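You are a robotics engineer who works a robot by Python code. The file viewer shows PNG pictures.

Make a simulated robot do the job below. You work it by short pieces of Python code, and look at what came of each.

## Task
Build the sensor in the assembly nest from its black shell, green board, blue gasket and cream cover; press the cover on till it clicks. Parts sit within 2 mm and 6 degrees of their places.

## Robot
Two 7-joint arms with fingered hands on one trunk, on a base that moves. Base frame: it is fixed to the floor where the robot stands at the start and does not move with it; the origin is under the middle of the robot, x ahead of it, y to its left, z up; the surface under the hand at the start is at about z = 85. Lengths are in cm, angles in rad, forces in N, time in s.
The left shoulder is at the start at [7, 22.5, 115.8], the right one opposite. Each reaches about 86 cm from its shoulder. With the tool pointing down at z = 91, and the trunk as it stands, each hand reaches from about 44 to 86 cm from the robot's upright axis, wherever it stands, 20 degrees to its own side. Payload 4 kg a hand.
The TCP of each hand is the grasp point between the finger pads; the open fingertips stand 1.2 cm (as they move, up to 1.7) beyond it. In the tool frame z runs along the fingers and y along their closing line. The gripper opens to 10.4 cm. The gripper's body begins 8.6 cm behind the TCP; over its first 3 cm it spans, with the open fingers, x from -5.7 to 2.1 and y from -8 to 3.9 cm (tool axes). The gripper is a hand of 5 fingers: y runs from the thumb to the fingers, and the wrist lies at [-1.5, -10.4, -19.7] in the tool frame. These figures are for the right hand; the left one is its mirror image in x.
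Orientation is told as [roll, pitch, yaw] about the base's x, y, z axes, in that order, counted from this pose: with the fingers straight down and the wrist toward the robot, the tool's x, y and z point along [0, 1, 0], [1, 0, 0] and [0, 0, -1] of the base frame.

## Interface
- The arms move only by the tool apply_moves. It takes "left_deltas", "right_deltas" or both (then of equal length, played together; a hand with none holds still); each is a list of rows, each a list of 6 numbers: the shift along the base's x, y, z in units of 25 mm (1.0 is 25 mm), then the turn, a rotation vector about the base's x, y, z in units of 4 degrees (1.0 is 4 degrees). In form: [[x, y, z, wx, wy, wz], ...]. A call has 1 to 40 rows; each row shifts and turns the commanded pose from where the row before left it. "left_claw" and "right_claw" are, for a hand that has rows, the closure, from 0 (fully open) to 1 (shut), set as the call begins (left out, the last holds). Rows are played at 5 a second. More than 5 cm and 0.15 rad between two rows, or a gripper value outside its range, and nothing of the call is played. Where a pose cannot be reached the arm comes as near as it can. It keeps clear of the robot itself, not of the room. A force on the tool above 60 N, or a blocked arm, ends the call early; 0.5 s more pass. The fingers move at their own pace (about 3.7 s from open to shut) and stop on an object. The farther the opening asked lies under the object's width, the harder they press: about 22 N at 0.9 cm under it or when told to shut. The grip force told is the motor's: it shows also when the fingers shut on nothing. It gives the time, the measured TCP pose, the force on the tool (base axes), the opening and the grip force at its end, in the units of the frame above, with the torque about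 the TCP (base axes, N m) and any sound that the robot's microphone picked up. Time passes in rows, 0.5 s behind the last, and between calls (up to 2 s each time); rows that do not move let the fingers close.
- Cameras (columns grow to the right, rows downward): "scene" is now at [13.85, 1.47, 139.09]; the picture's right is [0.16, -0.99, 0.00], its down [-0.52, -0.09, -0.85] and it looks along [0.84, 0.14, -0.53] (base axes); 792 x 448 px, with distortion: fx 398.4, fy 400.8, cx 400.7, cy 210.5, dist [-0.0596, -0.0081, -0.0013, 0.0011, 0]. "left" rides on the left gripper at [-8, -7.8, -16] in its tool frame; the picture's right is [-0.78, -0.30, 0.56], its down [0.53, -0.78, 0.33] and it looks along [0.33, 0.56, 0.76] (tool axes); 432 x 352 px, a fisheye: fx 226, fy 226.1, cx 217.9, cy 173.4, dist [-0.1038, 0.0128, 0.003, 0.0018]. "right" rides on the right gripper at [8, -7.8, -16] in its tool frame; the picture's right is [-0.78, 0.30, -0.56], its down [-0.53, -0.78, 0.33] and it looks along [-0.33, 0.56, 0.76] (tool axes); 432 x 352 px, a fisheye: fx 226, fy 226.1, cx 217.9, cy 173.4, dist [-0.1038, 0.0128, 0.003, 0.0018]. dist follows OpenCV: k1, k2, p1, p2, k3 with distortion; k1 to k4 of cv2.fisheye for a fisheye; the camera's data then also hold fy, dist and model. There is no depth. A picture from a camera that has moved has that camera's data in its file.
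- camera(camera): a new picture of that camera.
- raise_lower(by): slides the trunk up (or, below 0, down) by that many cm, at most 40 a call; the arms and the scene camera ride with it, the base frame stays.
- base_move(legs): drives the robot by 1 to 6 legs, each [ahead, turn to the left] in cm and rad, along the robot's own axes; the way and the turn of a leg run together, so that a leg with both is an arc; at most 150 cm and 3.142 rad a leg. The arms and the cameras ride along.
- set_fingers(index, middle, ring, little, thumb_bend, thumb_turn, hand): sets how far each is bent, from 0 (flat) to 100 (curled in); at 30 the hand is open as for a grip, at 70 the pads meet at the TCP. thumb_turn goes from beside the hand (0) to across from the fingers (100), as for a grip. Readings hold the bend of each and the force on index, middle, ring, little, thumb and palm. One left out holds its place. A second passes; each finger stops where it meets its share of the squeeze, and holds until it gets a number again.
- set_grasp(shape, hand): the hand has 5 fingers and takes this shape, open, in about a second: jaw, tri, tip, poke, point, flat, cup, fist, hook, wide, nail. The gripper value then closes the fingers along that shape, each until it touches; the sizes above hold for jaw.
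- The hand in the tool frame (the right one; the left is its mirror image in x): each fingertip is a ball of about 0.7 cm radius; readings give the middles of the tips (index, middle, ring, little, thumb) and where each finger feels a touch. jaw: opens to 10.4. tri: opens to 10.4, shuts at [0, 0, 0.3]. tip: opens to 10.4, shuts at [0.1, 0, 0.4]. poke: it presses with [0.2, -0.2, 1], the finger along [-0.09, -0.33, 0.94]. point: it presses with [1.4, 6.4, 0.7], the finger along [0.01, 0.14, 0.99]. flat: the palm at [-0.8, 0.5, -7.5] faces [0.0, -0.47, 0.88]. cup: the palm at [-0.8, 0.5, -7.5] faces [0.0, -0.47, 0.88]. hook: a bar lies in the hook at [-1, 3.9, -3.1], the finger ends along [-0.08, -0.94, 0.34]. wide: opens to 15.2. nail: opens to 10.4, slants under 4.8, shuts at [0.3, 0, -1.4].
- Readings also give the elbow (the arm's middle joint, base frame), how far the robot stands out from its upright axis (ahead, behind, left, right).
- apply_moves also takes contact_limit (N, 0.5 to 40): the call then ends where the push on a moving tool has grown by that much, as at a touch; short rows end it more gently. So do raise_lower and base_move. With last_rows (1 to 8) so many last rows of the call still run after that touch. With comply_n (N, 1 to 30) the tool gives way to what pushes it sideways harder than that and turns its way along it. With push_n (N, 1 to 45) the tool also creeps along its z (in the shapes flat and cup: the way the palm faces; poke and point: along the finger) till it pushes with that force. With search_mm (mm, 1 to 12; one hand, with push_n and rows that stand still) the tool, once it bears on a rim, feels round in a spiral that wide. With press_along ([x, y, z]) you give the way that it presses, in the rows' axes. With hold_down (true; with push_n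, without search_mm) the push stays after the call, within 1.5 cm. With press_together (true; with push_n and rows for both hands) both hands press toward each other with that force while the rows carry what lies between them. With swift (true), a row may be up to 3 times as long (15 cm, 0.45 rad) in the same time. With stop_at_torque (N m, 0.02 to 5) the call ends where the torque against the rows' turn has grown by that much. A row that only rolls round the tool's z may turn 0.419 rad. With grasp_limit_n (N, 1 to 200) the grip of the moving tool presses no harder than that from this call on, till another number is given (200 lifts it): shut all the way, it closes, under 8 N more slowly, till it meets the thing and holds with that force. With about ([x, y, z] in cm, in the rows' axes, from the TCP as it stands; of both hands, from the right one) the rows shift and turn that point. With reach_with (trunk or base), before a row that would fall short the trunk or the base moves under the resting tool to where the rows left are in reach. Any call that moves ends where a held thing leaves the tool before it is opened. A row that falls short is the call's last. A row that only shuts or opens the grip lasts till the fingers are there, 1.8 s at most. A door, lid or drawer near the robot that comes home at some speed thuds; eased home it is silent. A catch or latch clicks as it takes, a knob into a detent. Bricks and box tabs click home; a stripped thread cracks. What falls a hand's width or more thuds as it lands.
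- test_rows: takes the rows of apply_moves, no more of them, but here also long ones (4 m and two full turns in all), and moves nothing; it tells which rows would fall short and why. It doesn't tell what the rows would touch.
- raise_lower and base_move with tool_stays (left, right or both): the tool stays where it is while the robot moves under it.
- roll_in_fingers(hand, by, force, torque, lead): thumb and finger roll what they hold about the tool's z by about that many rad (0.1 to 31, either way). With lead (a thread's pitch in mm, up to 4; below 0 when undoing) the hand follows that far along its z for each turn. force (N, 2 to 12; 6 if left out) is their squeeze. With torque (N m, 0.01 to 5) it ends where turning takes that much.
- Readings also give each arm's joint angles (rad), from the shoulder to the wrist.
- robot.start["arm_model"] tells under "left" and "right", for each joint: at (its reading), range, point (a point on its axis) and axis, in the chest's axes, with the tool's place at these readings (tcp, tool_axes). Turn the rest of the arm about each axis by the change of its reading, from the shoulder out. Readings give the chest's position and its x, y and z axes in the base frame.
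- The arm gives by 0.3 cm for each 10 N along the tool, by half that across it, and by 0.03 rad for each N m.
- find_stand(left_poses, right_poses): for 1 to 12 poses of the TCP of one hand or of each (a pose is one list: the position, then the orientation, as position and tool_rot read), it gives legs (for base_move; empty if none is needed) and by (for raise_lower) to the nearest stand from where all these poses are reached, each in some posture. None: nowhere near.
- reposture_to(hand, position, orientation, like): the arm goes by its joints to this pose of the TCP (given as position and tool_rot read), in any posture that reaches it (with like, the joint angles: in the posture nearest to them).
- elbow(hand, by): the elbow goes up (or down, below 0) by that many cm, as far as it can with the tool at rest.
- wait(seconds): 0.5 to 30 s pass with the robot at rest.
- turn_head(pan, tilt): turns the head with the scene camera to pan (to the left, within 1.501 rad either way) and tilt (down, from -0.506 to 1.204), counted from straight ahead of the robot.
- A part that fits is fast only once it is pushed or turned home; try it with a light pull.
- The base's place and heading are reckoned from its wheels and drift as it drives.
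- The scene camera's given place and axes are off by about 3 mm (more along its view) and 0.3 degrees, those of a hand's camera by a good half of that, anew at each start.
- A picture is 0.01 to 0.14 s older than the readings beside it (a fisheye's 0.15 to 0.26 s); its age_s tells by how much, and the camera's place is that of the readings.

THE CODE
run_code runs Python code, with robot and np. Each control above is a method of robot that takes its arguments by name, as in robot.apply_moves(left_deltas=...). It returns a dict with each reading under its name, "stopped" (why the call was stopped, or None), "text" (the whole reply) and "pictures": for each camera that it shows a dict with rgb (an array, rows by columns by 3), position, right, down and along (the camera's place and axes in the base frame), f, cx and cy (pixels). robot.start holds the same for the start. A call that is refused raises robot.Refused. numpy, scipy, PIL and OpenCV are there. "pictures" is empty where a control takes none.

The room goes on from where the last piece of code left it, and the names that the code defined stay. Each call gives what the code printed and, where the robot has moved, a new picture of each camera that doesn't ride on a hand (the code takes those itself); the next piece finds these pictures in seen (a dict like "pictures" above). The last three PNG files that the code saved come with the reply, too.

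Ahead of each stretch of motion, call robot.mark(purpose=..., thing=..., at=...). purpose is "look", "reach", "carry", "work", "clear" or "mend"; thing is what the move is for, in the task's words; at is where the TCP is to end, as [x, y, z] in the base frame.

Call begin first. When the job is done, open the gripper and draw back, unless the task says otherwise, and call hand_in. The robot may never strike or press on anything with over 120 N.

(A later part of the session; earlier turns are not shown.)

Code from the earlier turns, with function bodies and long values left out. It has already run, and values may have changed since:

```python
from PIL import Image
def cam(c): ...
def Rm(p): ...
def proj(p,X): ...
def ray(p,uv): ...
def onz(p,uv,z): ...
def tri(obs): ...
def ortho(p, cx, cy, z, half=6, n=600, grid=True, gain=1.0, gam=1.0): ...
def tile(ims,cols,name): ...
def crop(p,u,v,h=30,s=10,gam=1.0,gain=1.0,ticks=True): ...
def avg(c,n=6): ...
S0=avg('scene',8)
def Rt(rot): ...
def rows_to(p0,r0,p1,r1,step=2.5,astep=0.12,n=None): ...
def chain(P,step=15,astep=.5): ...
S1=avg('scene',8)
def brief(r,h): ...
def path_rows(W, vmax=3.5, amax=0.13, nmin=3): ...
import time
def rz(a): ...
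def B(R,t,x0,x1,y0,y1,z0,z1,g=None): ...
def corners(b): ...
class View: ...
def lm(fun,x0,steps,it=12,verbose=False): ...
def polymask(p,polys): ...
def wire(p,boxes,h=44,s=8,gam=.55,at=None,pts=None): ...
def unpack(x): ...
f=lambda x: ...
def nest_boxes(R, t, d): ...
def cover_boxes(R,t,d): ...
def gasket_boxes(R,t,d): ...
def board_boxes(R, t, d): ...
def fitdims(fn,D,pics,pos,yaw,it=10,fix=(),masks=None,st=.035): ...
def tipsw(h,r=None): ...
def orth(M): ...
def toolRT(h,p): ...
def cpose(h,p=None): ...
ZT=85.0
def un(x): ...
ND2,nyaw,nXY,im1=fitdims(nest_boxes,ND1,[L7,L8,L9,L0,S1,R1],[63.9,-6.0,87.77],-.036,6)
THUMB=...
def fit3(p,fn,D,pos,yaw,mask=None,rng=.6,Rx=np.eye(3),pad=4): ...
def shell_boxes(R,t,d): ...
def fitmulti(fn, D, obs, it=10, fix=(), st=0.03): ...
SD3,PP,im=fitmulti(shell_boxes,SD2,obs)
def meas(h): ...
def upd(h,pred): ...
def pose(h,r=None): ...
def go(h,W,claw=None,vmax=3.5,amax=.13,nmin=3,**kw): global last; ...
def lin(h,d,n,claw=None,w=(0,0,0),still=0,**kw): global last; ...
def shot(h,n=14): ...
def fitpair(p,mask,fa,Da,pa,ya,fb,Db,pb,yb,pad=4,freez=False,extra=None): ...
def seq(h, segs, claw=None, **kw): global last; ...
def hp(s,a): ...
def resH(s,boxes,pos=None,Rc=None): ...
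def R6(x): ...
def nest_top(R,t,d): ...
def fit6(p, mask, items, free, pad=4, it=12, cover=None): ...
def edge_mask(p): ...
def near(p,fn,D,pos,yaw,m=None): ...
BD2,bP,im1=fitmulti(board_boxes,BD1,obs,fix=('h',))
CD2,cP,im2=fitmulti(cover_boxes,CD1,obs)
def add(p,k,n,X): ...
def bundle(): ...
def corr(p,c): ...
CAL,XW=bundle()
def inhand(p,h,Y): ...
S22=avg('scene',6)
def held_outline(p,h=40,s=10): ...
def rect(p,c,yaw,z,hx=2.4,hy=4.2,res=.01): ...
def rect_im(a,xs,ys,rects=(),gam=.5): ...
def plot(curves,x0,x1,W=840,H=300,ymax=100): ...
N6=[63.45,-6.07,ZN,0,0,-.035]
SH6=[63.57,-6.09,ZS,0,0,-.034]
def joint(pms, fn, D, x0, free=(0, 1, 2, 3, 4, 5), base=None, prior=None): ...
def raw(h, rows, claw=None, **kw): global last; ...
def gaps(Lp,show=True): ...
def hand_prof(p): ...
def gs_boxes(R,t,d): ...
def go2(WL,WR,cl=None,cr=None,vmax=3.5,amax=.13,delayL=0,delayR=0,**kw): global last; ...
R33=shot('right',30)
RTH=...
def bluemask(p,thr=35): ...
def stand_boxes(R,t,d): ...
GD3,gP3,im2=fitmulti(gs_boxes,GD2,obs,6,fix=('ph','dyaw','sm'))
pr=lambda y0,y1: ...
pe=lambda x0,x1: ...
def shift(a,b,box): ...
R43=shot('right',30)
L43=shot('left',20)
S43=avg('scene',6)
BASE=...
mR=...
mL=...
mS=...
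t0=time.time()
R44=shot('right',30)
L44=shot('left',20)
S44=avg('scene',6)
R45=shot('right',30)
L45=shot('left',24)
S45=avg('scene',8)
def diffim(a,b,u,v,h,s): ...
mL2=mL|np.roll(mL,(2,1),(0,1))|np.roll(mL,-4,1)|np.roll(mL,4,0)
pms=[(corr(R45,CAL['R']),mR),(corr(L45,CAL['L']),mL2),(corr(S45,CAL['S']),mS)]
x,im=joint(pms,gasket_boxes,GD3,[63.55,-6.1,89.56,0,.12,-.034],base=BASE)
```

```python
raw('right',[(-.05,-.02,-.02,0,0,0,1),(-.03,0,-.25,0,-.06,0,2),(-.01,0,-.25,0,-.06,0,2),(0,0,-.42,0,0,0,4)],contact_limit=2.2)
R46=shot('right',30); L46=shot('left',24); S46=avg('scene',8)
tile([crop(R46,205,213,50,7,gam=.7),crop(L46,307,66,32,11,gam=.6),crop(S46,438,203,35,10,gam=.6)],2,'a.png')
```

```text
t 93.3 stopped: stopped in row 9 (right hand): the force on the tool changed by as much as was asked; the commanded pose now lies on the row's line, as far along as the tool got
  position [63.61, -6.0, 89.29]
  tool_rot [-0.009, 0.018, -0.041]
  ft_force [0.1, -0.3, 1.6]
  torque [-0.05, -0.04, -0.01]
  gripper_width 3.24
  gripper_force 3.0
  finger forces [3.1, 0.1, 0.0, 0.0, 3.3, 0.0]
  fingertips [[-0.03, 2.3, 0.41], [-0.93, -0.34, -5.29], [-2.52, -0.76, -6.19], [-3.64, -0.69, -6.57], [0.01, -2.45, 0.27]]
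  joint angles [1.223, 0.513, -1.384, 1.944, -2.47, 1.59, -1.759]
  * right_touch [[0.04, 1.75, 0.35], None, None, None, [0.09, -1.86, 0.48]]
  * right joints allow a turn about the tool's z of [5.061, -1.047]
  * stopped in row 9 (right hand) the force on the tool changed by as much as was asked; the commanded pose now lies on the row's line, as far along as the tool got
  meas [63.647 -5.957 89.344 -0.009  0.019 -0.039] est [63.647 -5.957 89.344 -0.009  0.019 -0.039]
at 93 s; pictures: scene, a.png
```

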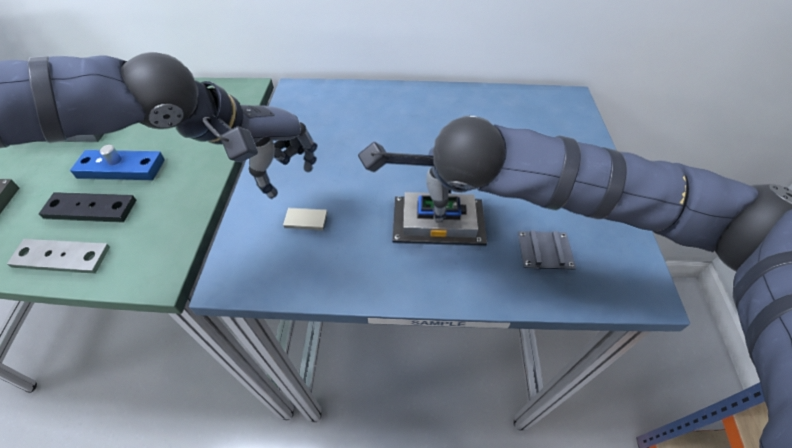

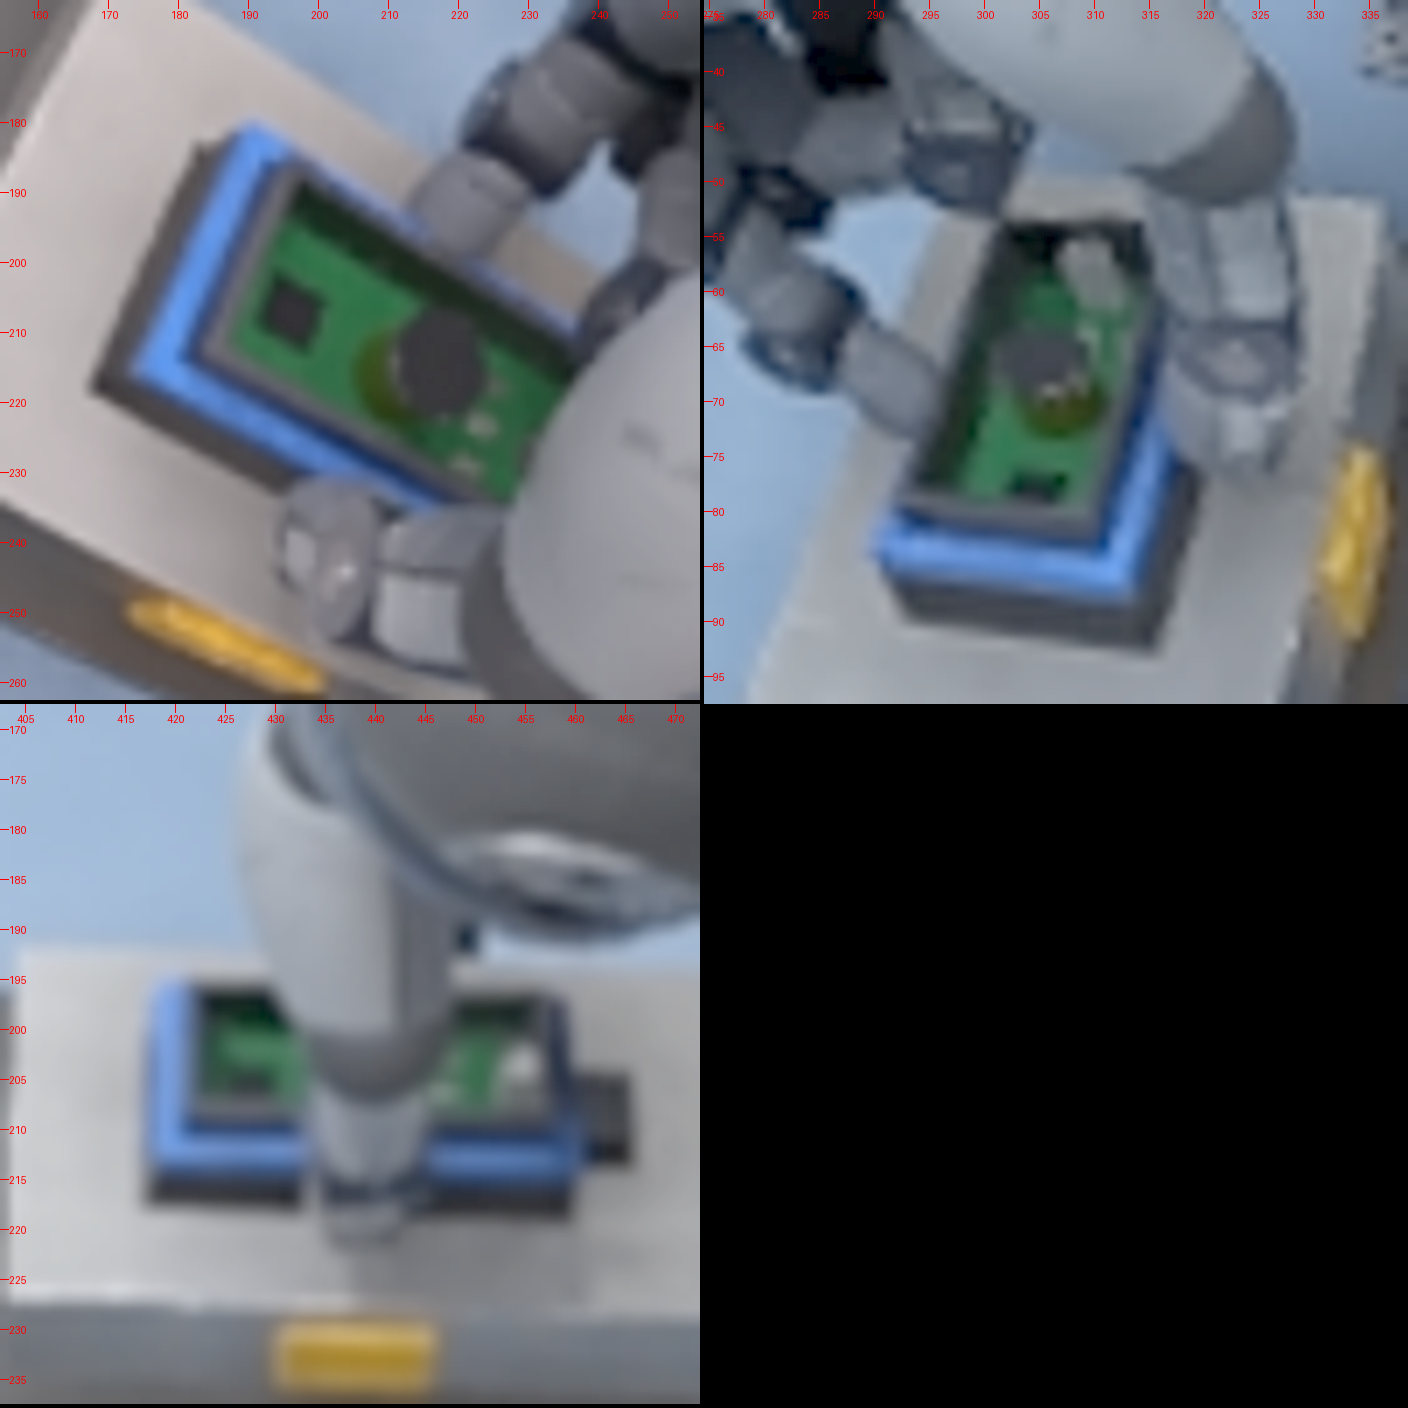

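```python
robot.mark(purpose='clear',thing='blue gasket',at=[62,-27,93])
raw('right',[(0,0,0,0,0,0,2),(0,0,1.0,0,0,0,2),(0,0,2.0,0,0,0,1)],claw=.52)
q=pose('right')
robot.mark(purpose='reach',thing='cream cover',at=[63.6,15.6,86.3])
go2([[63.6,15.62,93,0,0,-.2],[63.62,15.62,88.0,0,0,-.057]],[[q[0],-8,95,0,0,0],[62,-27,93,0,0,.5]],cl=.55,vmax=3.0)
R47=shot('right',24); L47=shot('left',20); S47=avg('scene',8)
BASE0=list(BASE)
x,im=joint([(corr(R47,CAL['R']),None),(corr(S47,CAL['S']),None)],gasket_boxes,GD3,[63.57,-6.09,88.67,0,0,-.034],base=BASE); G47=x
tile([crop(R47,*proj(R47,[63.6,-6.1,89]),32,10,gam=.7),crop(S47,438,205,32,10,gam=.6),Image.fromarray(L47['rgb']).resize((785,640),Image.BICUBIC)],2,'a.png')
```

```text
t 95.6 stopped: None
  position [63.38, -6.03, 92.39]
  tool_rot [-0.009, 0.018, -0.041]
  ft_force [-0.1, 0.3, 0.5]
  torque [-0.01, -0.03, 0.05]
  gripper_width 4.93
  gripper_force 0.0
  finger forces [0.0, 0.0, 0.0, 0.0, 0.0, 0.0]
  fingertips [[-0.04, 3.19, 0.37], [-0.88, -0.37, -4.66], [-2.51, -0.72, -5.58], [-3.62, -0.83, -6.16], [0.02, -3.29, 0.33]]
  joint angles [1.274, 0.51, -1.351, 1.96, -2.41, 1.635, -1.772]
  * right joints allow a turn about the tool's z of [5.236, -1.047]
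  meas [63.519 -5.963 92.352 -0.009  0.019 -0.039] est [63.589 -5.96  92.347 -0.009  0.019 -0.039]
10 rows
t 98.0 stopped: None
  position [63.47, 15.64, 88.06]
  tool_rot [-0.004, -0.002, -0.062]
  ft_force [0.1, 0.4, 0.1]
  torque [-0.02, 0.03, -0.03]
  gripper_width 4.64
  gripper_force 0.1
  finger forces [0.1, 0.0, 0.1, 0.1, 0.0, 0.1]
  fingertips [[0.02, 2.96, 0.39], [0.87, -0.33, -4.77], [2.53, -0.74, -5.47], [3.57, -0.78, -6.12], [0.03, -3.16, 0.29]]
  joint angles [1.78, 0.763, -2.107, 2.049, 0.81, -1.016, 1.541]
  * left joints allow a turn about the tool's z of [0.698, -1.92]
  * right joints allow a turn about the tool's z of [5.934, 0.0]
  meas [63.656 15.596 88.031 -0.004 -0.002 -0.062] est [63.636 15.609 88.014 -0.004 -0.002 -0.062]
t 98.0 stopped: None
  position [62.08, -27.09, 93.07]
  tool_rot [0.0, -0.002, 0.502]
  ft_force [0.5, -0.4, 0.0]
  torque [-0.02, -0.01, 0.02]
  gripper_width 4.93
  gripper_force 0.1
  finger forces [0.1, 0.0, 0.0, 0.1, 0.1, 0.1]
  fingertips [[-0.04, 3.19, 0.37], [-0.88, -0.37, -4.66], [-2.51, -0.72, -5.58], [-3.62, -0.83, -6.16], [0.02, -3.29, 0.33]]
  joint angles [1.194, 1.248, -1.237, 2.019, -1.871, 0.972, -2.836]
  * left joints allow a turn about the tool's z of [0.698, -1.92]
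  * right joints allow a turn about the tool's z of [5.934, 0.0]
  meas [ 62.189 -26.985  93.105  -0.001  -0.004   0.501] est [ 62.085 -26.993  93.047  -0.001  -0.004   0.501]
rel [ 0.02  -0.004  1.281 -0.004 -0.005 -0.006] shifts [ 0.13  -0.006 -0.059  0.081] e 5.326
at 98 s; pictures: scene, a.png
```

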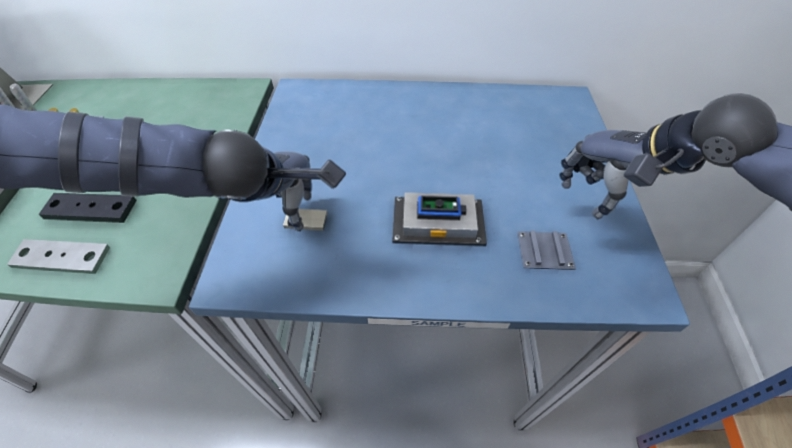

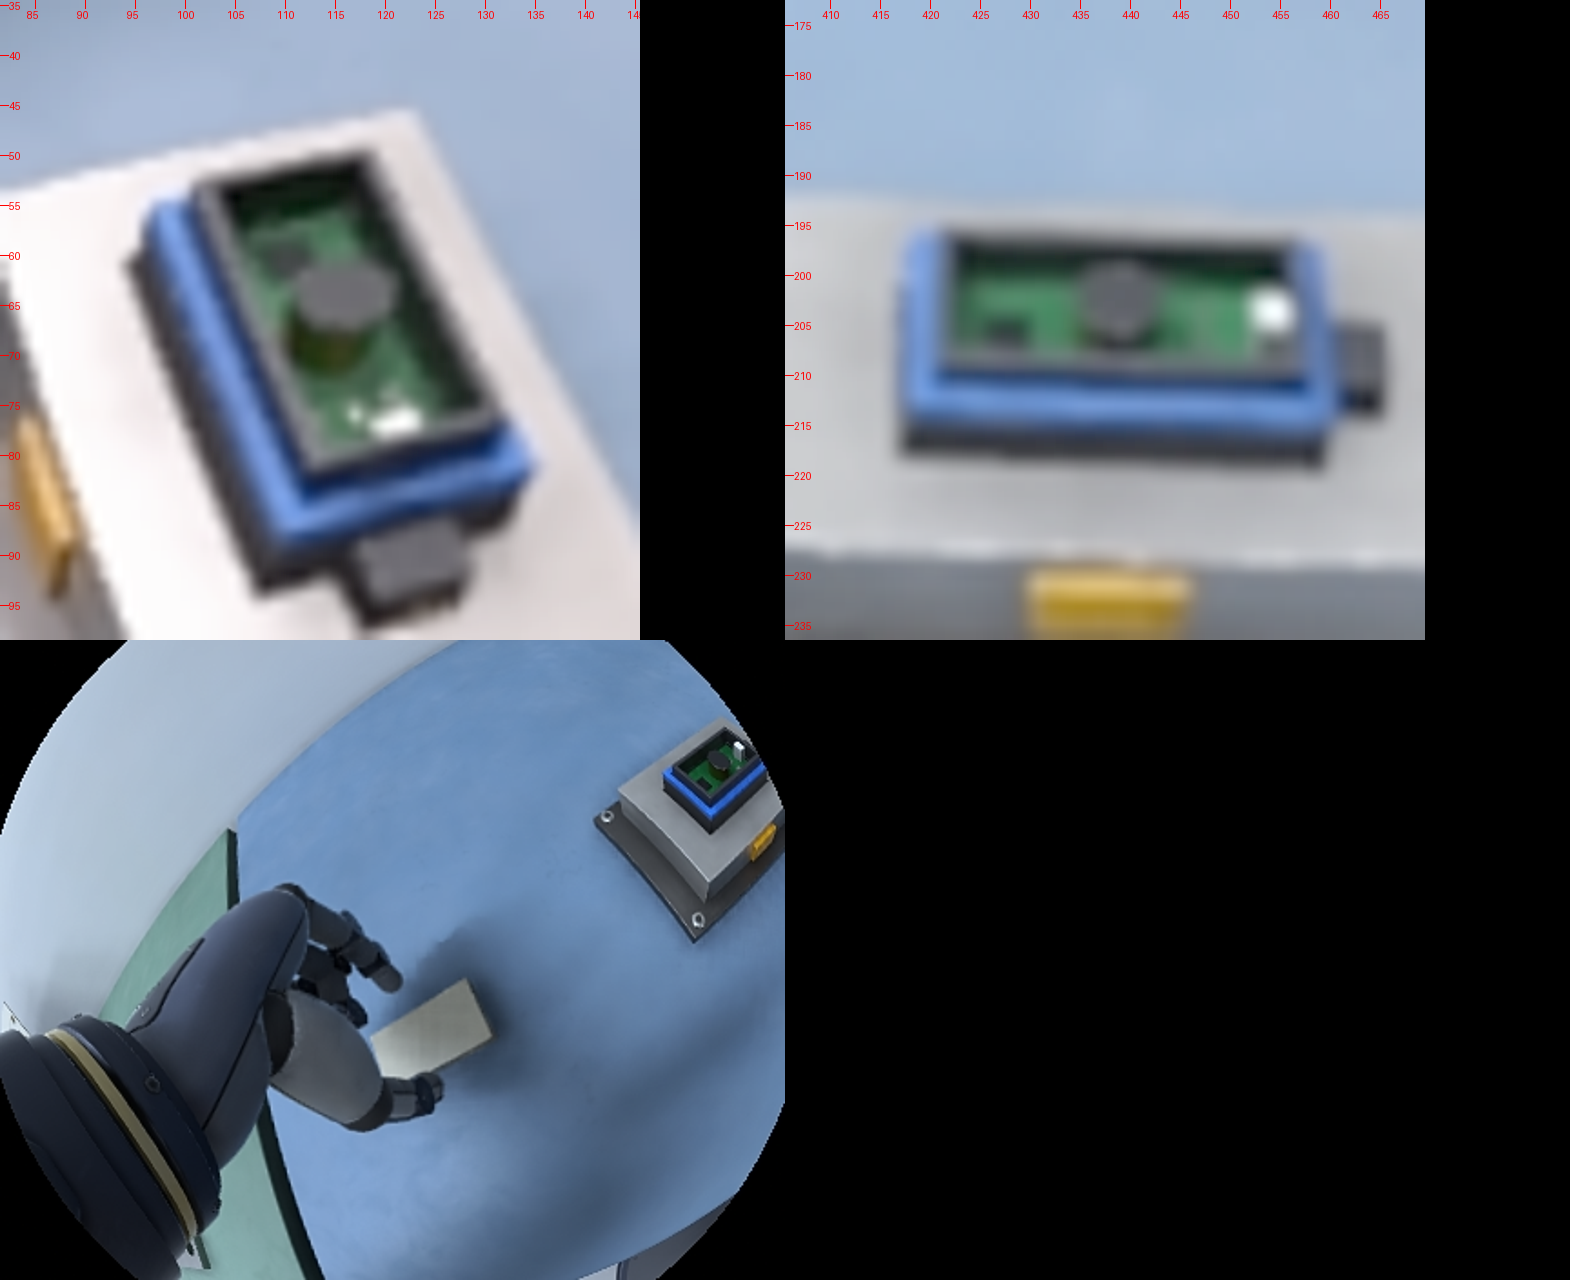

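```python
m47=polymask(L47,[THUMB,np.array([[212,241],[228,238],[236,236],[246,241],[247,256],[238,266],[212,270]]),np.array([[170,170],[200,172],[216,177],[224,187],[220,196],[205,192],[203,216],[190,214],[170,195]])])
pc=corr(L47,CAL['L'])
Y,im=fit6(pc,m47,[[cover_boxes,dict(CD2,h=.75),[63.57,15.6,ZT,0,0,-.057]]],[(0,1,5)]); C47=Y[0]
a,xs,ys=rect(pc,C47[:2],C47[5],ZT+.75,3,4.4)
pr=lambda y0,y1:a[:,(ys>y0)&(ys<y1)].mean(1); pe=lambda x0,x1:a[(xs>x0)&(xs<x1)].mean(0)
p1,p3=pr(-3,-1.5),pe(-1.2,1.2)
a2,xs2,ys2=rect(corr(S1,CAL['S']),[63.57,15.6],-.057,ZT+.75,3,4.4); p2=a2[:,np.abs(ys2)<2.5].mean(1)
a3,xs3,ys3=rect(corr(S0,CAL['S']),[63.8,15.6],-.057,ZT+.75,3,4.4); p4=a3[:,np.abs(ys3)<2.5].mean(1)
print(pc['position'],S1['position'],S0['position'])
tile([rect_im(a,xs,ys,[(1.78,3.3,'red')],gam=.7),plot([(xs,p1[:,0],'red'),(xs,p1[:,2],'blue')],-2.6,-1.4,ymax=130,H=400),plot([(xs2,p2[:,0],'red'),(xs2,p2[:,2],'blue'),(xs3,p4[:,0],'magenta'),(xs3,p4[:,2],'cyan')],-3,-1.3,ymax=250,H=400),crop(R47,*proj(R47,[63.6,15.6,85.5]),20,14,gam=.8)],2,'a.png')
```

```text
[63.54  15.619 85.     0.     0.    -0.06 ]
   e 2.55
[ 55.103   8.013 104.086] [ 23.48   0.03 136.41] [ 13.85   1.47 139.09]
at 98 s; pictures: a.png
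```

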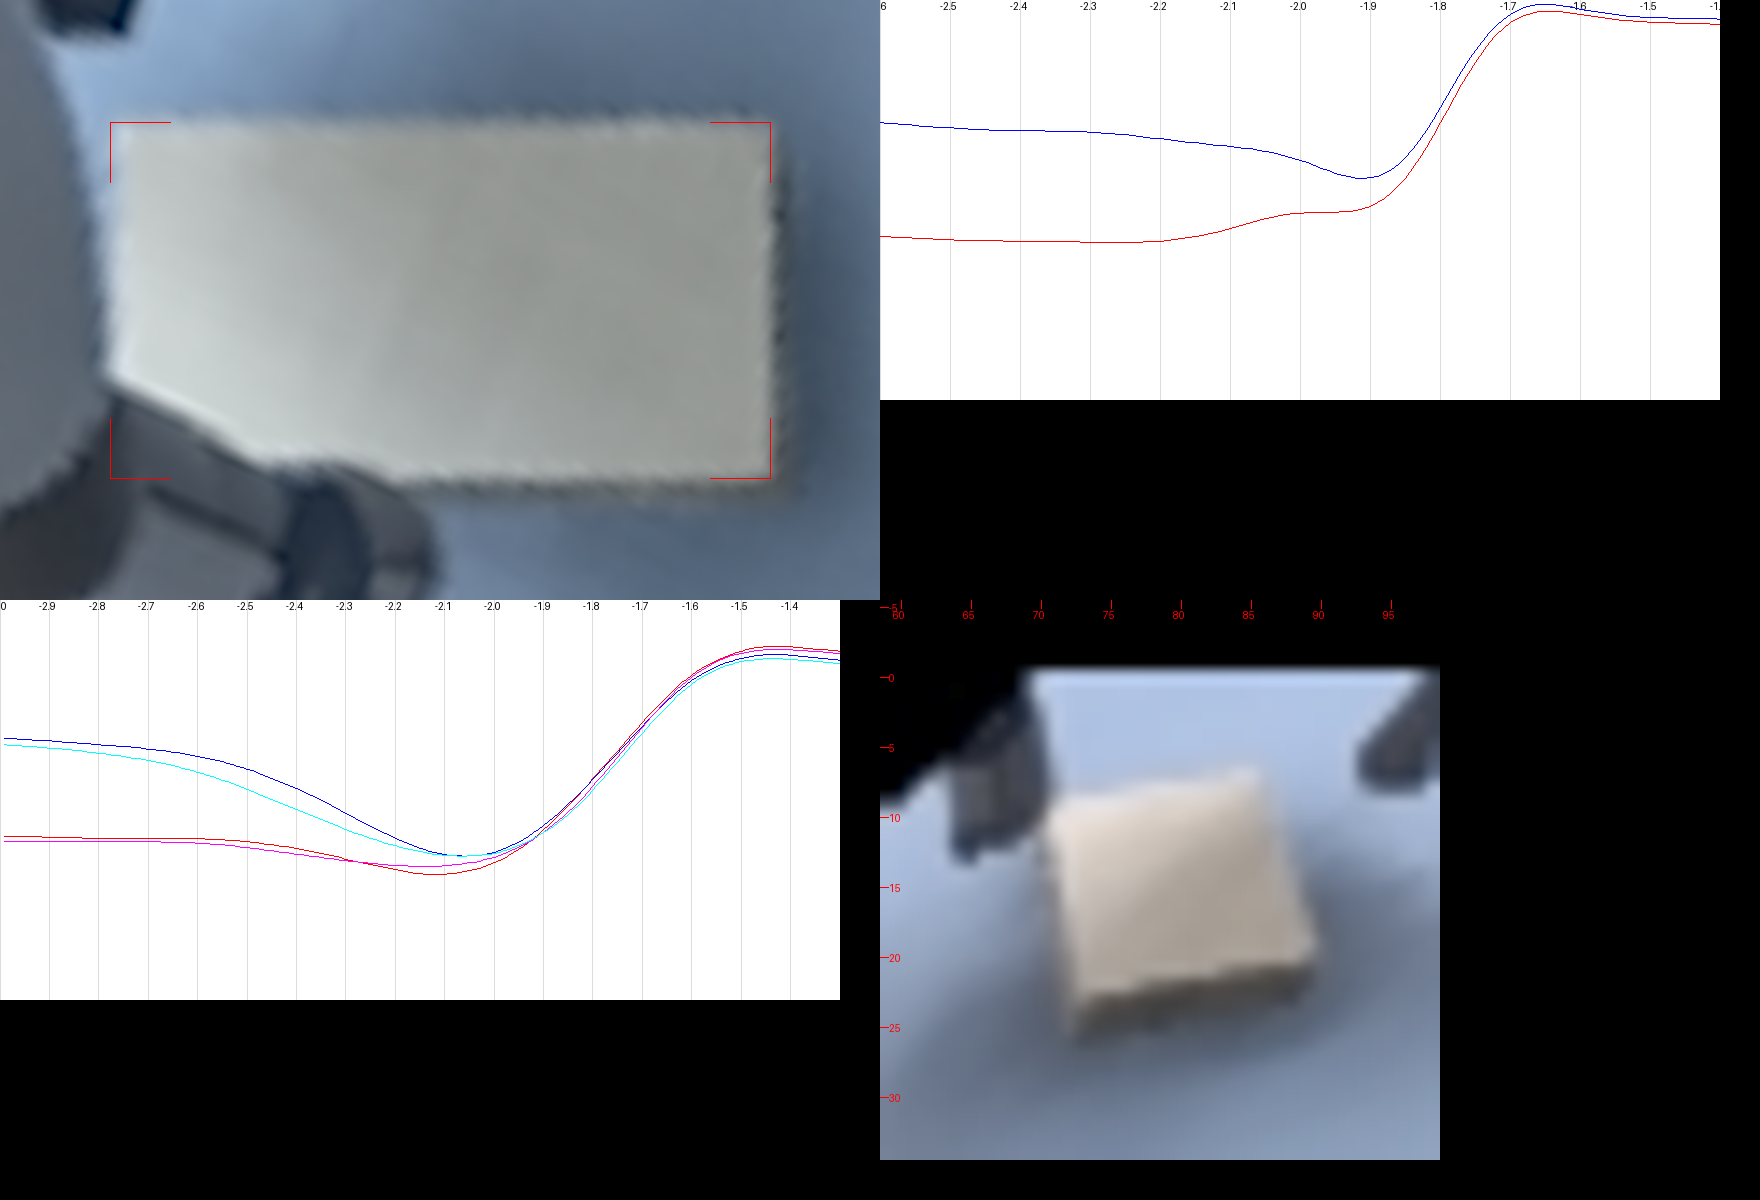

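```python
CD3=dict(a=3.3,b=1.79,h=.8)
q=pose('left')
raw('left',[(C47[0]+.03-q[0],C47[1]-q[1],86.65-q[2],.004,.012,0,3),(0,0,-.65,0,0,0,6)],claw=.6,contact_limit=2.5)
L48=shot('left',20)
m48=polymask(L47,[THUMB,np.array([[210,234],[222,230],[234,227],[242,233],[247,256],[238,266],[212,270]]),np.array([[170,170],[200,172],[216,177],[226,190],[222,200],[205,196],[203,216],[190,214],[170,195]])])
Y,im=fit6(corr(L48,CAL['L']),m48,[[cover_boxes,CD3,C47]],[(0,1,5)]); print(inhand(L48,'left',Y[0]))
tile([crop(L48,230,213,50,7,gam=.7)]+im,3,'a.png')
```

```text
t 100.5 stopped: stopped in row 9 (left hand): the force on the tool changed by as much as was asked; the commanded pose now lies on the row's line, as far along as the tool got
  position [63.61, 15.66, 86.08]
  tool_rot [0.007, 0.008, -0.061]
  ft_force [0.3, -0.9, 1.8]
  torque [0.01, 0.0, 0.0]
  gripper_width 4.17
  gripper_force 0.0
  finger forces [0.7, 0.1, 0.1, 0.1, 0.0, 0.1]
  fingertips [[-0.01, 2.81, 0.35], [0.87, -0.33, -4.77], [2.53, -0.74, -5.47], [3.57, -0.78, -6.12], [-0.01, -2.92, 0.33]]
  joint angles [1.752, 0.742, -2.131, 2.026, 0.775, -1.0, 1.566]
  * left_touch [[-0.32, 3.09, 1.21], None, None, None, None]
  * left joints allow a turn about the tool's z of [0.698, -1.92]
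  * stopped in row 9 (left hand) the force on the tool changed by as much as was asked; the commanded pose now lies on the row's line, as far along as the tool got
  meas [63.642 15.65  86.145  0.006  0.007 -0.061] est [63.642 15.65  86.145  0.006  0.007 -0.061]
   [63.488 15.579 85.     0.     0.    -0.059]
   e 2.96
(array([-0.087, -0.141,  1.146]), array([-0.006, -0.007,  0.003]))
at 101 s; pictures: scene
```

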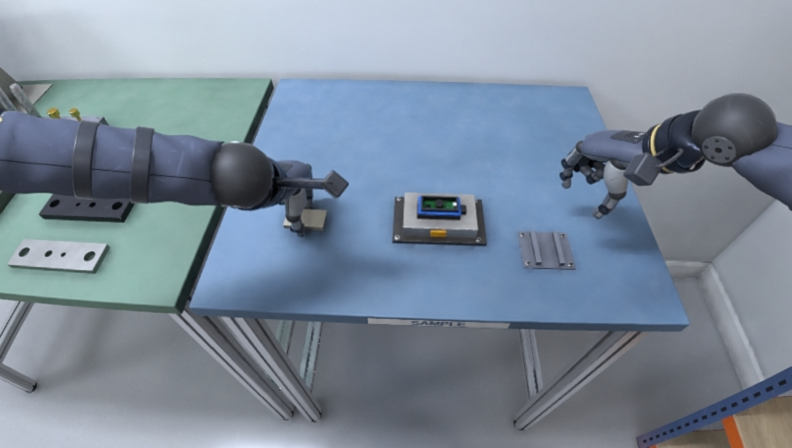

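```python
raw('left',[(-.03,0,-.035,0,-.012,0,1),(0,0,0,0,0,0,2)],claw=.71,grasp_limit_n=3)
L49=shot('left',20)
robot.mark(purpose='carry',thing='cream cover',at=[63.6,-6.1,90.3])
lin('left',[0,0,.6],2)
L50=shot('left',20); R50=shot('right',20)
for p in (L49,L50):
    q=p['est']; Y,im=fit6(corr(p,CAL['L']),m48,[[cover_boxes,CD3,[q[0]-.1,q[1]-.05,q[2]-1.18,0,0,-.06]]],[(0,1,3,4,5)]); print(inhand(p,'left',Y[0]))
tile([crop(L49,230,213,50,6,gam=.7),crop(L50,230,213,50,6,gam=.7),crop(R50,80,20,20,14,gam=.8)],3,'a.png')
```

```text
t 101.6 stopped: None
  position [63.51, 15.5, 86.22]
  tool_rot [0.004, -0.002, -0.054]
  ft_force [-0.7, 0.2, 0.2]
  torque [0.0, 0.06, 0.0]
  gripper_width 3.39
  gripper_force 2.6
  finger forces [2.3, 0.0, 0.1, 0.0, 2.6, 0.1]
  fingertips [[0.01, 2.25, 0.39], [0.94, -0.44, -5.2], [2.48, -0.69, -5.91], [3.58, -0.79, -6.55], [0.02, -2.5, 0.27]]
  joint angles [1.749, 0.744, -2.129, 2.035, 0.757, -1.014, 1.585]
  * left_mean force [-0.06, 0.31, 0.17]
  * left_touch [[0.08, 1.75, 0.38], None, None, None, [-0.07, -1.91, 0.46]]
  * right_mean force [0.48, 0.28, 0.06]
  * left joints allow a turn about the tool's z of [0.698, -1.92]
  meas [63.585 15.585 86.216  0.005 -0.002 -0.053] est [63.6   15.621 86.158  0.005 -0.002 -0.053]
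t 102.4 stopped: None
  position [63.52, 15.77, 86.8]
  tool_rot [0.004, -0.002, -0.054]
  ft_force [-0.5, -0.1, -0.7]
  torque [0.0, 0.0, 0.01]
  gripper_width 3.34
  gripper_force 3.4
  finger forces [2.3, 0.0, 0.1, 0.0, 2.2, 0.0]
  fingertips [[0.01, 2.25, 0.39], [0.94, -0.44, -5.2], [2.47, -0.57, -6.0], [3.66, -0.7, -6.57], [0.1, -2.42, 0.28]]
  joint angles [1.759, 0.745, -2.124, 2.04, 0.775, -1.018, 1.576]
  * left_touch [[0.04, 1.85, 0.41], None, None, None, [-0.03, -1.8, 0.42]]
  * left joints allow a turn about the tool's z of [0.698, -1.92]
  meas [63.564 15.66  86.826  0.004 -0.001 -0.053] est [63.584 15.638 86.789  0.004 -0.001 -0.053]
   [63.501 15.544 84.978  0.003  0.009 -0.065]
   e 2.99
(array([-0.087, -0.098,  1.179]), array([-0.002,  0.011, -0.011]))
   [63.467 15.533 85.609 -0.002 -0.015 -0.068]
   e 3.38
(array([-0.115, -0.112,  1.179]), array([-0.005, -0.014, -0.014]))
at 102 s; pictures: scene, a.png
```

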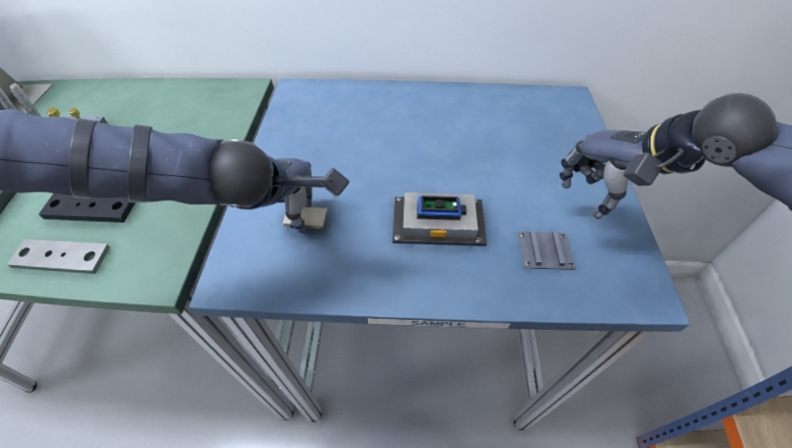

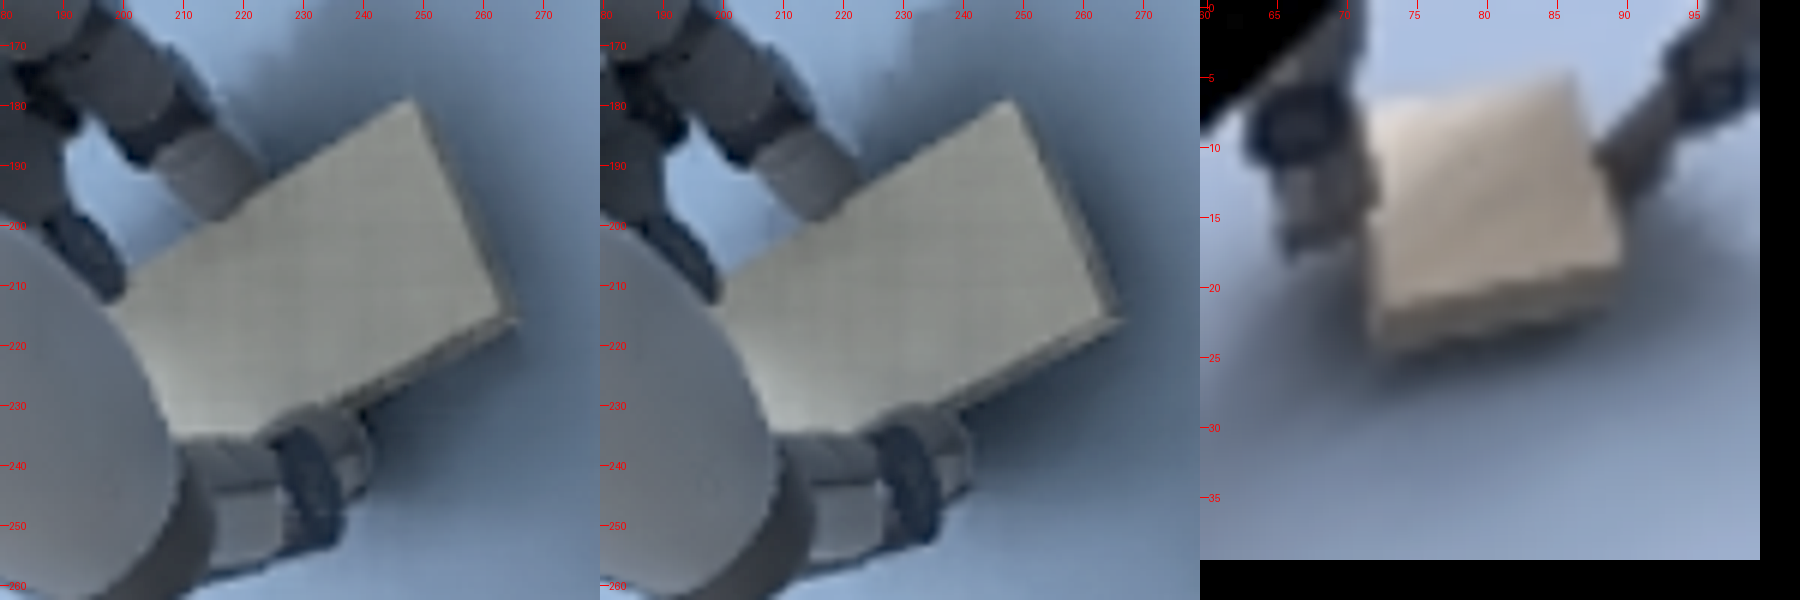

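```python
last=robot.wait(seconds=1.5); brief(last,'left')
L51=shot('left',24)
for a_,b_ in ((L49,L50),(L50,L51)):
    print(shift(a_,b_,(254,207,272,223)),shift(a_,b_,(240,173,257,190)),shift(a_,b_,(224,229,243,255)))
```

```text
t 103.9 stopped: None
  position [63.52, 15.77, 86.79]
  tool_rot [0.004, -0.002, -0.054]
  ft_force [0.0, 0.5, 0.9]
  torque [-0.02, -0.01, 0.01]
  gripper_width 3.42
  gripper_force 2.9
  finger forces [2.5, 0.1, 0.1, 0.1, 2.5, 0.0]
  fingertips [[0.01, 2.25, 0.39], [0.86, -0.48, -5.25], [2.46, -0.54, -6.08], [3.66, -0.7, -6.57], [0.1, -2.42, 0.28]]
  joint angles [1.759, 0.745, -2.124, 2.04, 0.773, -1.018, 1.576]
  * left_mean force [0.14, -0.02, -0.24]
  * left_touch [[0.01, 1.8, 0.32], None, None, None, [0.02, -1.79, 0.36]]
  * right_mean force [-0.19, -0.02, -0.15]
[1.087 1.336] [0.292 0.051] [-0.05  -0.477]
[ 0.136 -0.973] [-0.139 -0.655] [ 0.467 -0.207]
at 104 s; pictures: scene
```

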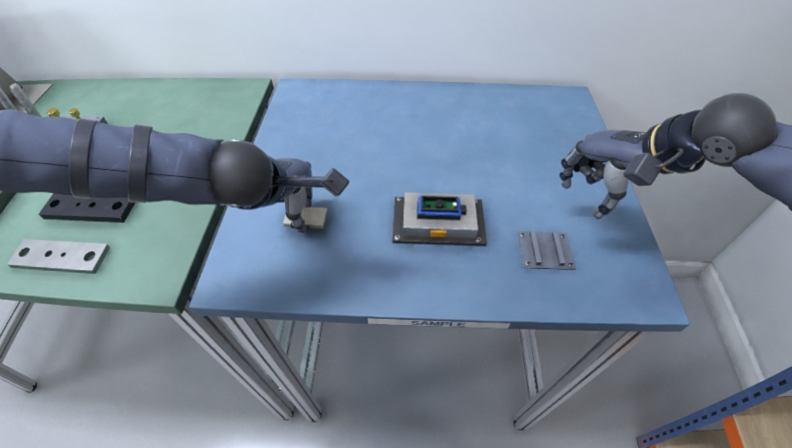

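```python
R51=shot('right',24)
for p in (L49,L50,L51):
    q=p['est']; Y,im=fit6(corr(p,CAL['L']),m48,[[cover_boxes,CD3,[q[0]-.1,q[1]-.05,q[2]-1.18,0,0,-.06]]],[(0,1,5)]); print(inhand(p,'left',Y[0]))
tile([diffim(L50,L51,230,213,50,6),crop(L51,230,213,50,6,gam=.7),diffim(R50,R51,80,20,20,14)],3,'a.png')
```

```text
[63.504 15.538 84.978  0.     0.    -0.065]
   e 3.0
(array([-0.093, -0.093,  1.179]), array([-0.005,  0.002, -0.012]))
   [63.461 15.539 85.609  0.     0.    -0.067]
   e 3.41
(array([-0.11 , -0.119,  1.179]), array([-0.004,  0.001, -0.014]))
   [63.499 15.521 85.609  0.     0.    -0.057]
   e 3.06
(array([-0.126, -0.08 ,  1.179]), array([-0.004,  0.001, -0.004]))
at 104 s; pictures: a.png
```

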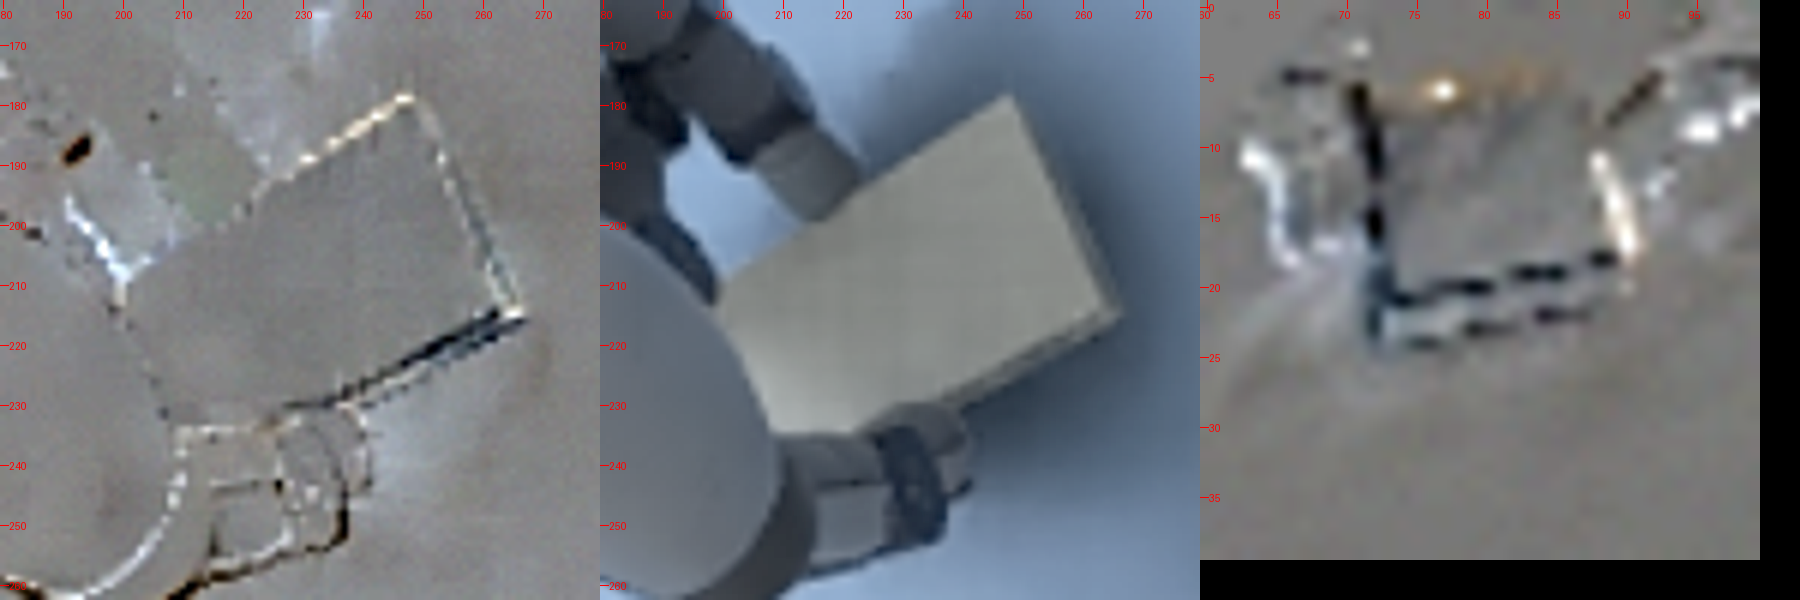

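```python
q=pose('left')
go('left',[[q[0],12,89.5,0,0,-.05],[63.75,4,92.3,0,.03,-.04],[63.88,-5.6,92.4,0,.1,-.028],[63.88,-6.01,91.3,0,.1,-.028]],vmax=2.0)
L52=shot('left',24); R52=shot('right',30); S52=avg('scene',8)
tile([crop(L52,236,213,50,7,gam=.7),crop(R52,114,66,35,10,gam=.8),crop(S52,438,203,35,10,gam=.7)],2,'a.png')
```

```text
14 rows
t 107.1 stopped: None
  position [63.86, -6.12, 91.26]
  tool_rot [0.002, 0.101, -0.028]
  ft_force [1.2, -0.1, -0.8]
  torque [0.0, -0.03, 0.02]
  gripper_width 3.42
  gripper_force 2.5
  finger forces [2.5, 0.0, 0.0, 0.0, 2.4, 0.0]
  fingertips [[0.01, 2.25, 0.39], [0.86, -0.48, -5.25], [2.46, -0.54, -6.08], [3.66, -0.7, -6.57], [0.1, -2.42, 0.28]]
  joint angles [1.752, 0.124, -1.904, 1.649, 1.157, -1.232, 1.628]
  * left_touch [[-0.03, 1.79, 0.36], None, None, None, [-0.03, -1.84, 0.36]]
  * left joints allow a turn about the tool's z of [2.618, -1.571]
  meas [63.845 -6.059 91.348  0.003  0.101 -0.029] est [63.864 -6.032 91.322  0.003  0.101 -0.029]
at 107 s; pictures: scene, a.png
```

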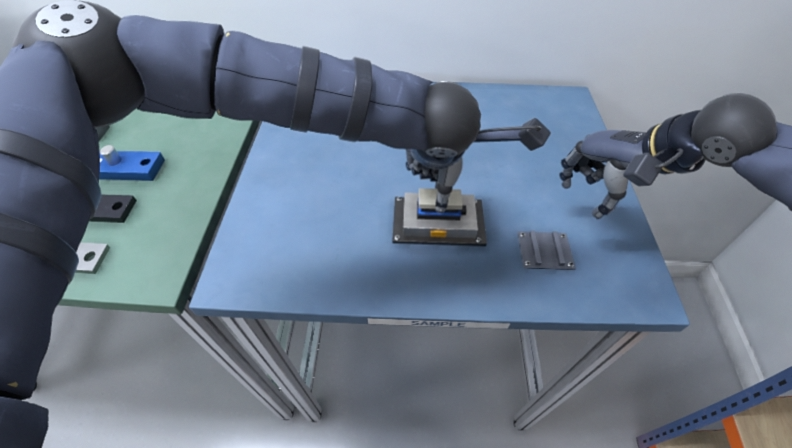

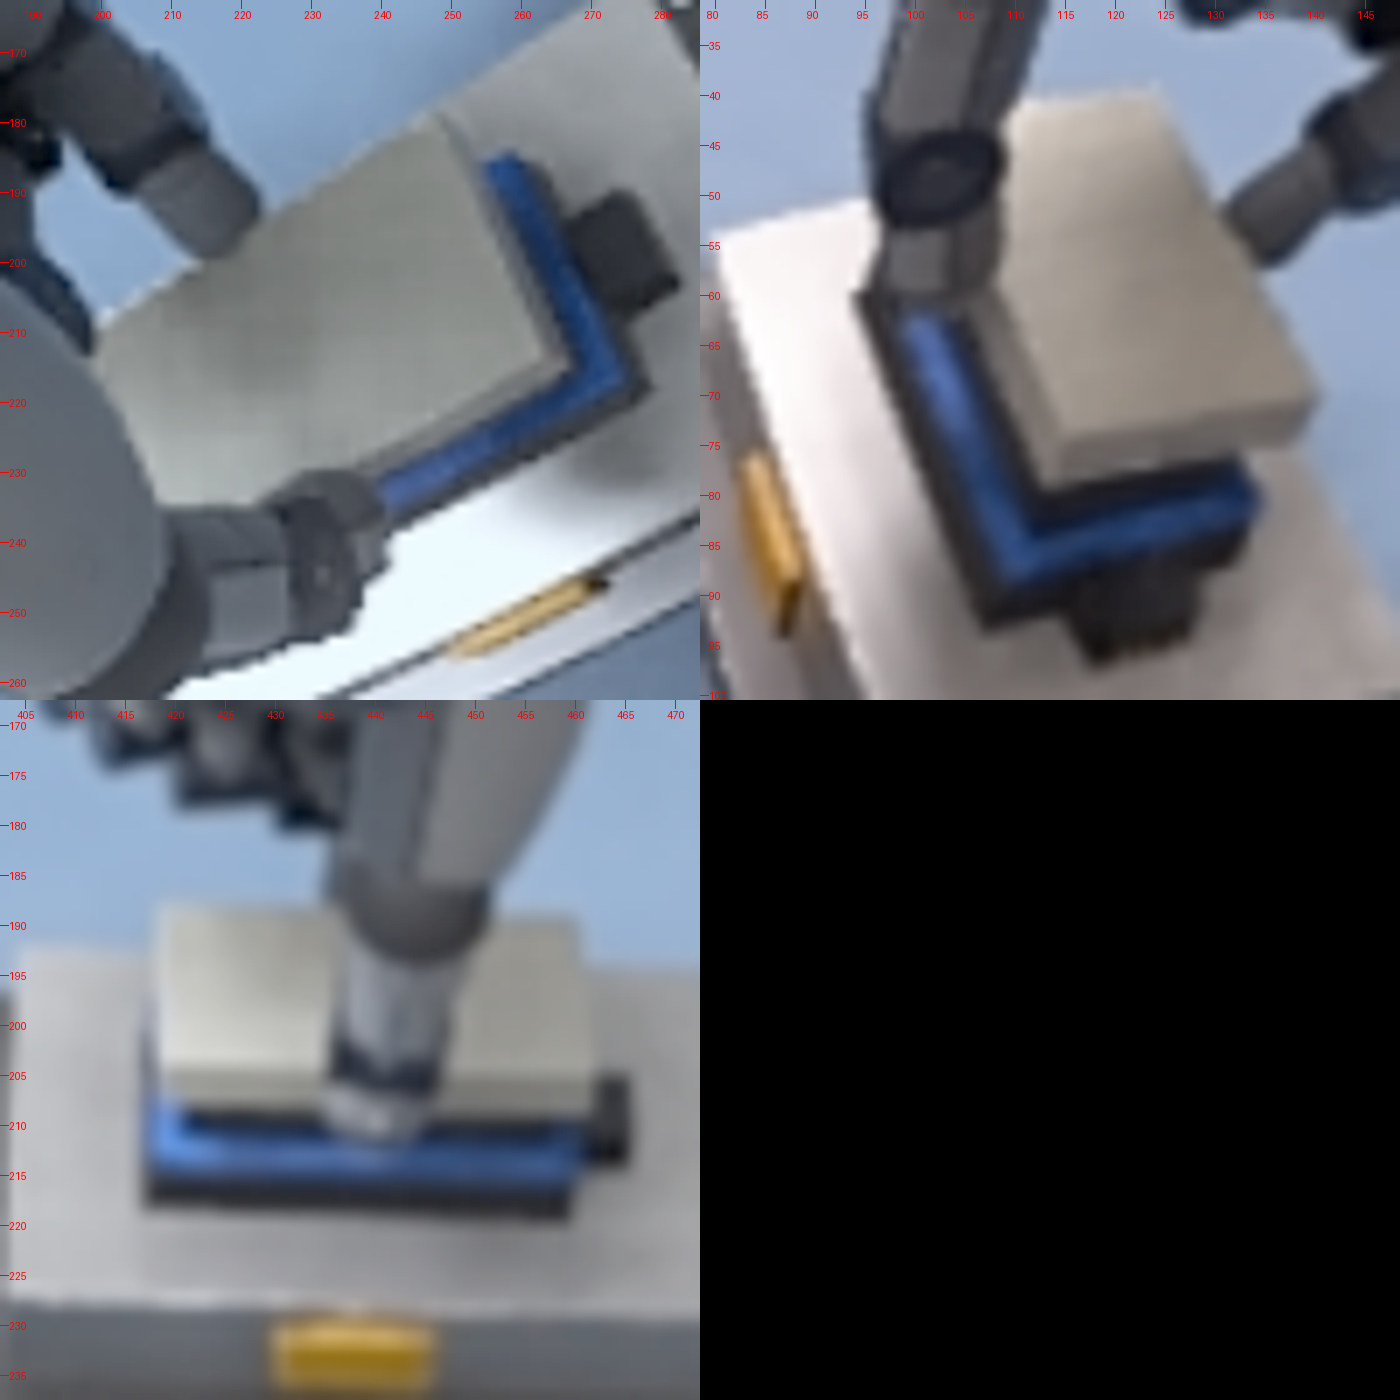

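```python
BASE=[b[:4]+('n'+b[4],) for b in nest_boxes(R6(N6),N6[:3],ND2)[:9]]+shell_boxes(R6(SH6),SH6[:3],SD3)+gasket_boxes(R6(G47),G47[:3],GD3)
mLc=polymask(L47,[THUMB,np.array([[208,233],[222,232],[229,228],[236,229],[243,238],[240,250],[232,257],[212,262]]),np.array([[170,160],[200,165],[216,177],[224,190],[222,197],[216,201],[204,194],[201,213],[190,214],[170,195]])])
mRc=polymask(L47,[np.array([[94,20],[115,20],[111,42],[110,60],[105,63],[96,62],[94,50]]),np.array([[129.5,51],[138,42],[155,30],[155,55],[140,55],[136,60],[133,58]])])
mSc=polymask(S22,[np.array([[405,160],[465,160],[453,189],[449,200],[447,211],[443,214.5],[436,214],[434,206],[435,184],[405,178]])])
def cov(Lp,Rp,Sp,x0,dz=0):
    pms=[(corr(Lp,CAL['L']),mLc),(corr(Rp,CAL['R']),mRc|np.roll(mRc,(int(dz*5),-int(dz*3)),(0,1))),(corr(Sp,CAL['S']),mSc|np.roll(mSc,int(dz*4),0))]
    x,im=joint(pms,cover_boxes,CD3,x0,base=BASE)
    for pm in pms: joint([pm],cover_boxes,CD3,x,free=(0,1,5),base=BASE)
    return x,im
x,im=cov(L52,R52,S52,[63.66,-6.13,90.12,0,.1,-.034]); C52=x
tile(im,4,'a.png')
```

```text
rel [ 0.18   0.122  2.711 -0.015  0.082  0.006] shifts [ 0.08   0.204  0.167 -0.104 -0.011  0.091] e 4.118
rel [ 0.191  0.377  2.711 -0.015  0.082  0.001] shifts [0.081 0.213] e 4.27
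rel [ 0.214  0.116  2.711 -0.015  0.082 -0.004] shifts [ 0.17  -0.108] e 4.282
rel [ 0.087  0.016  2.711 -0.015  0.082 -0.012] shifts [-0.031  0.067] e 3.533
at 107 s; pictures: a.png
```

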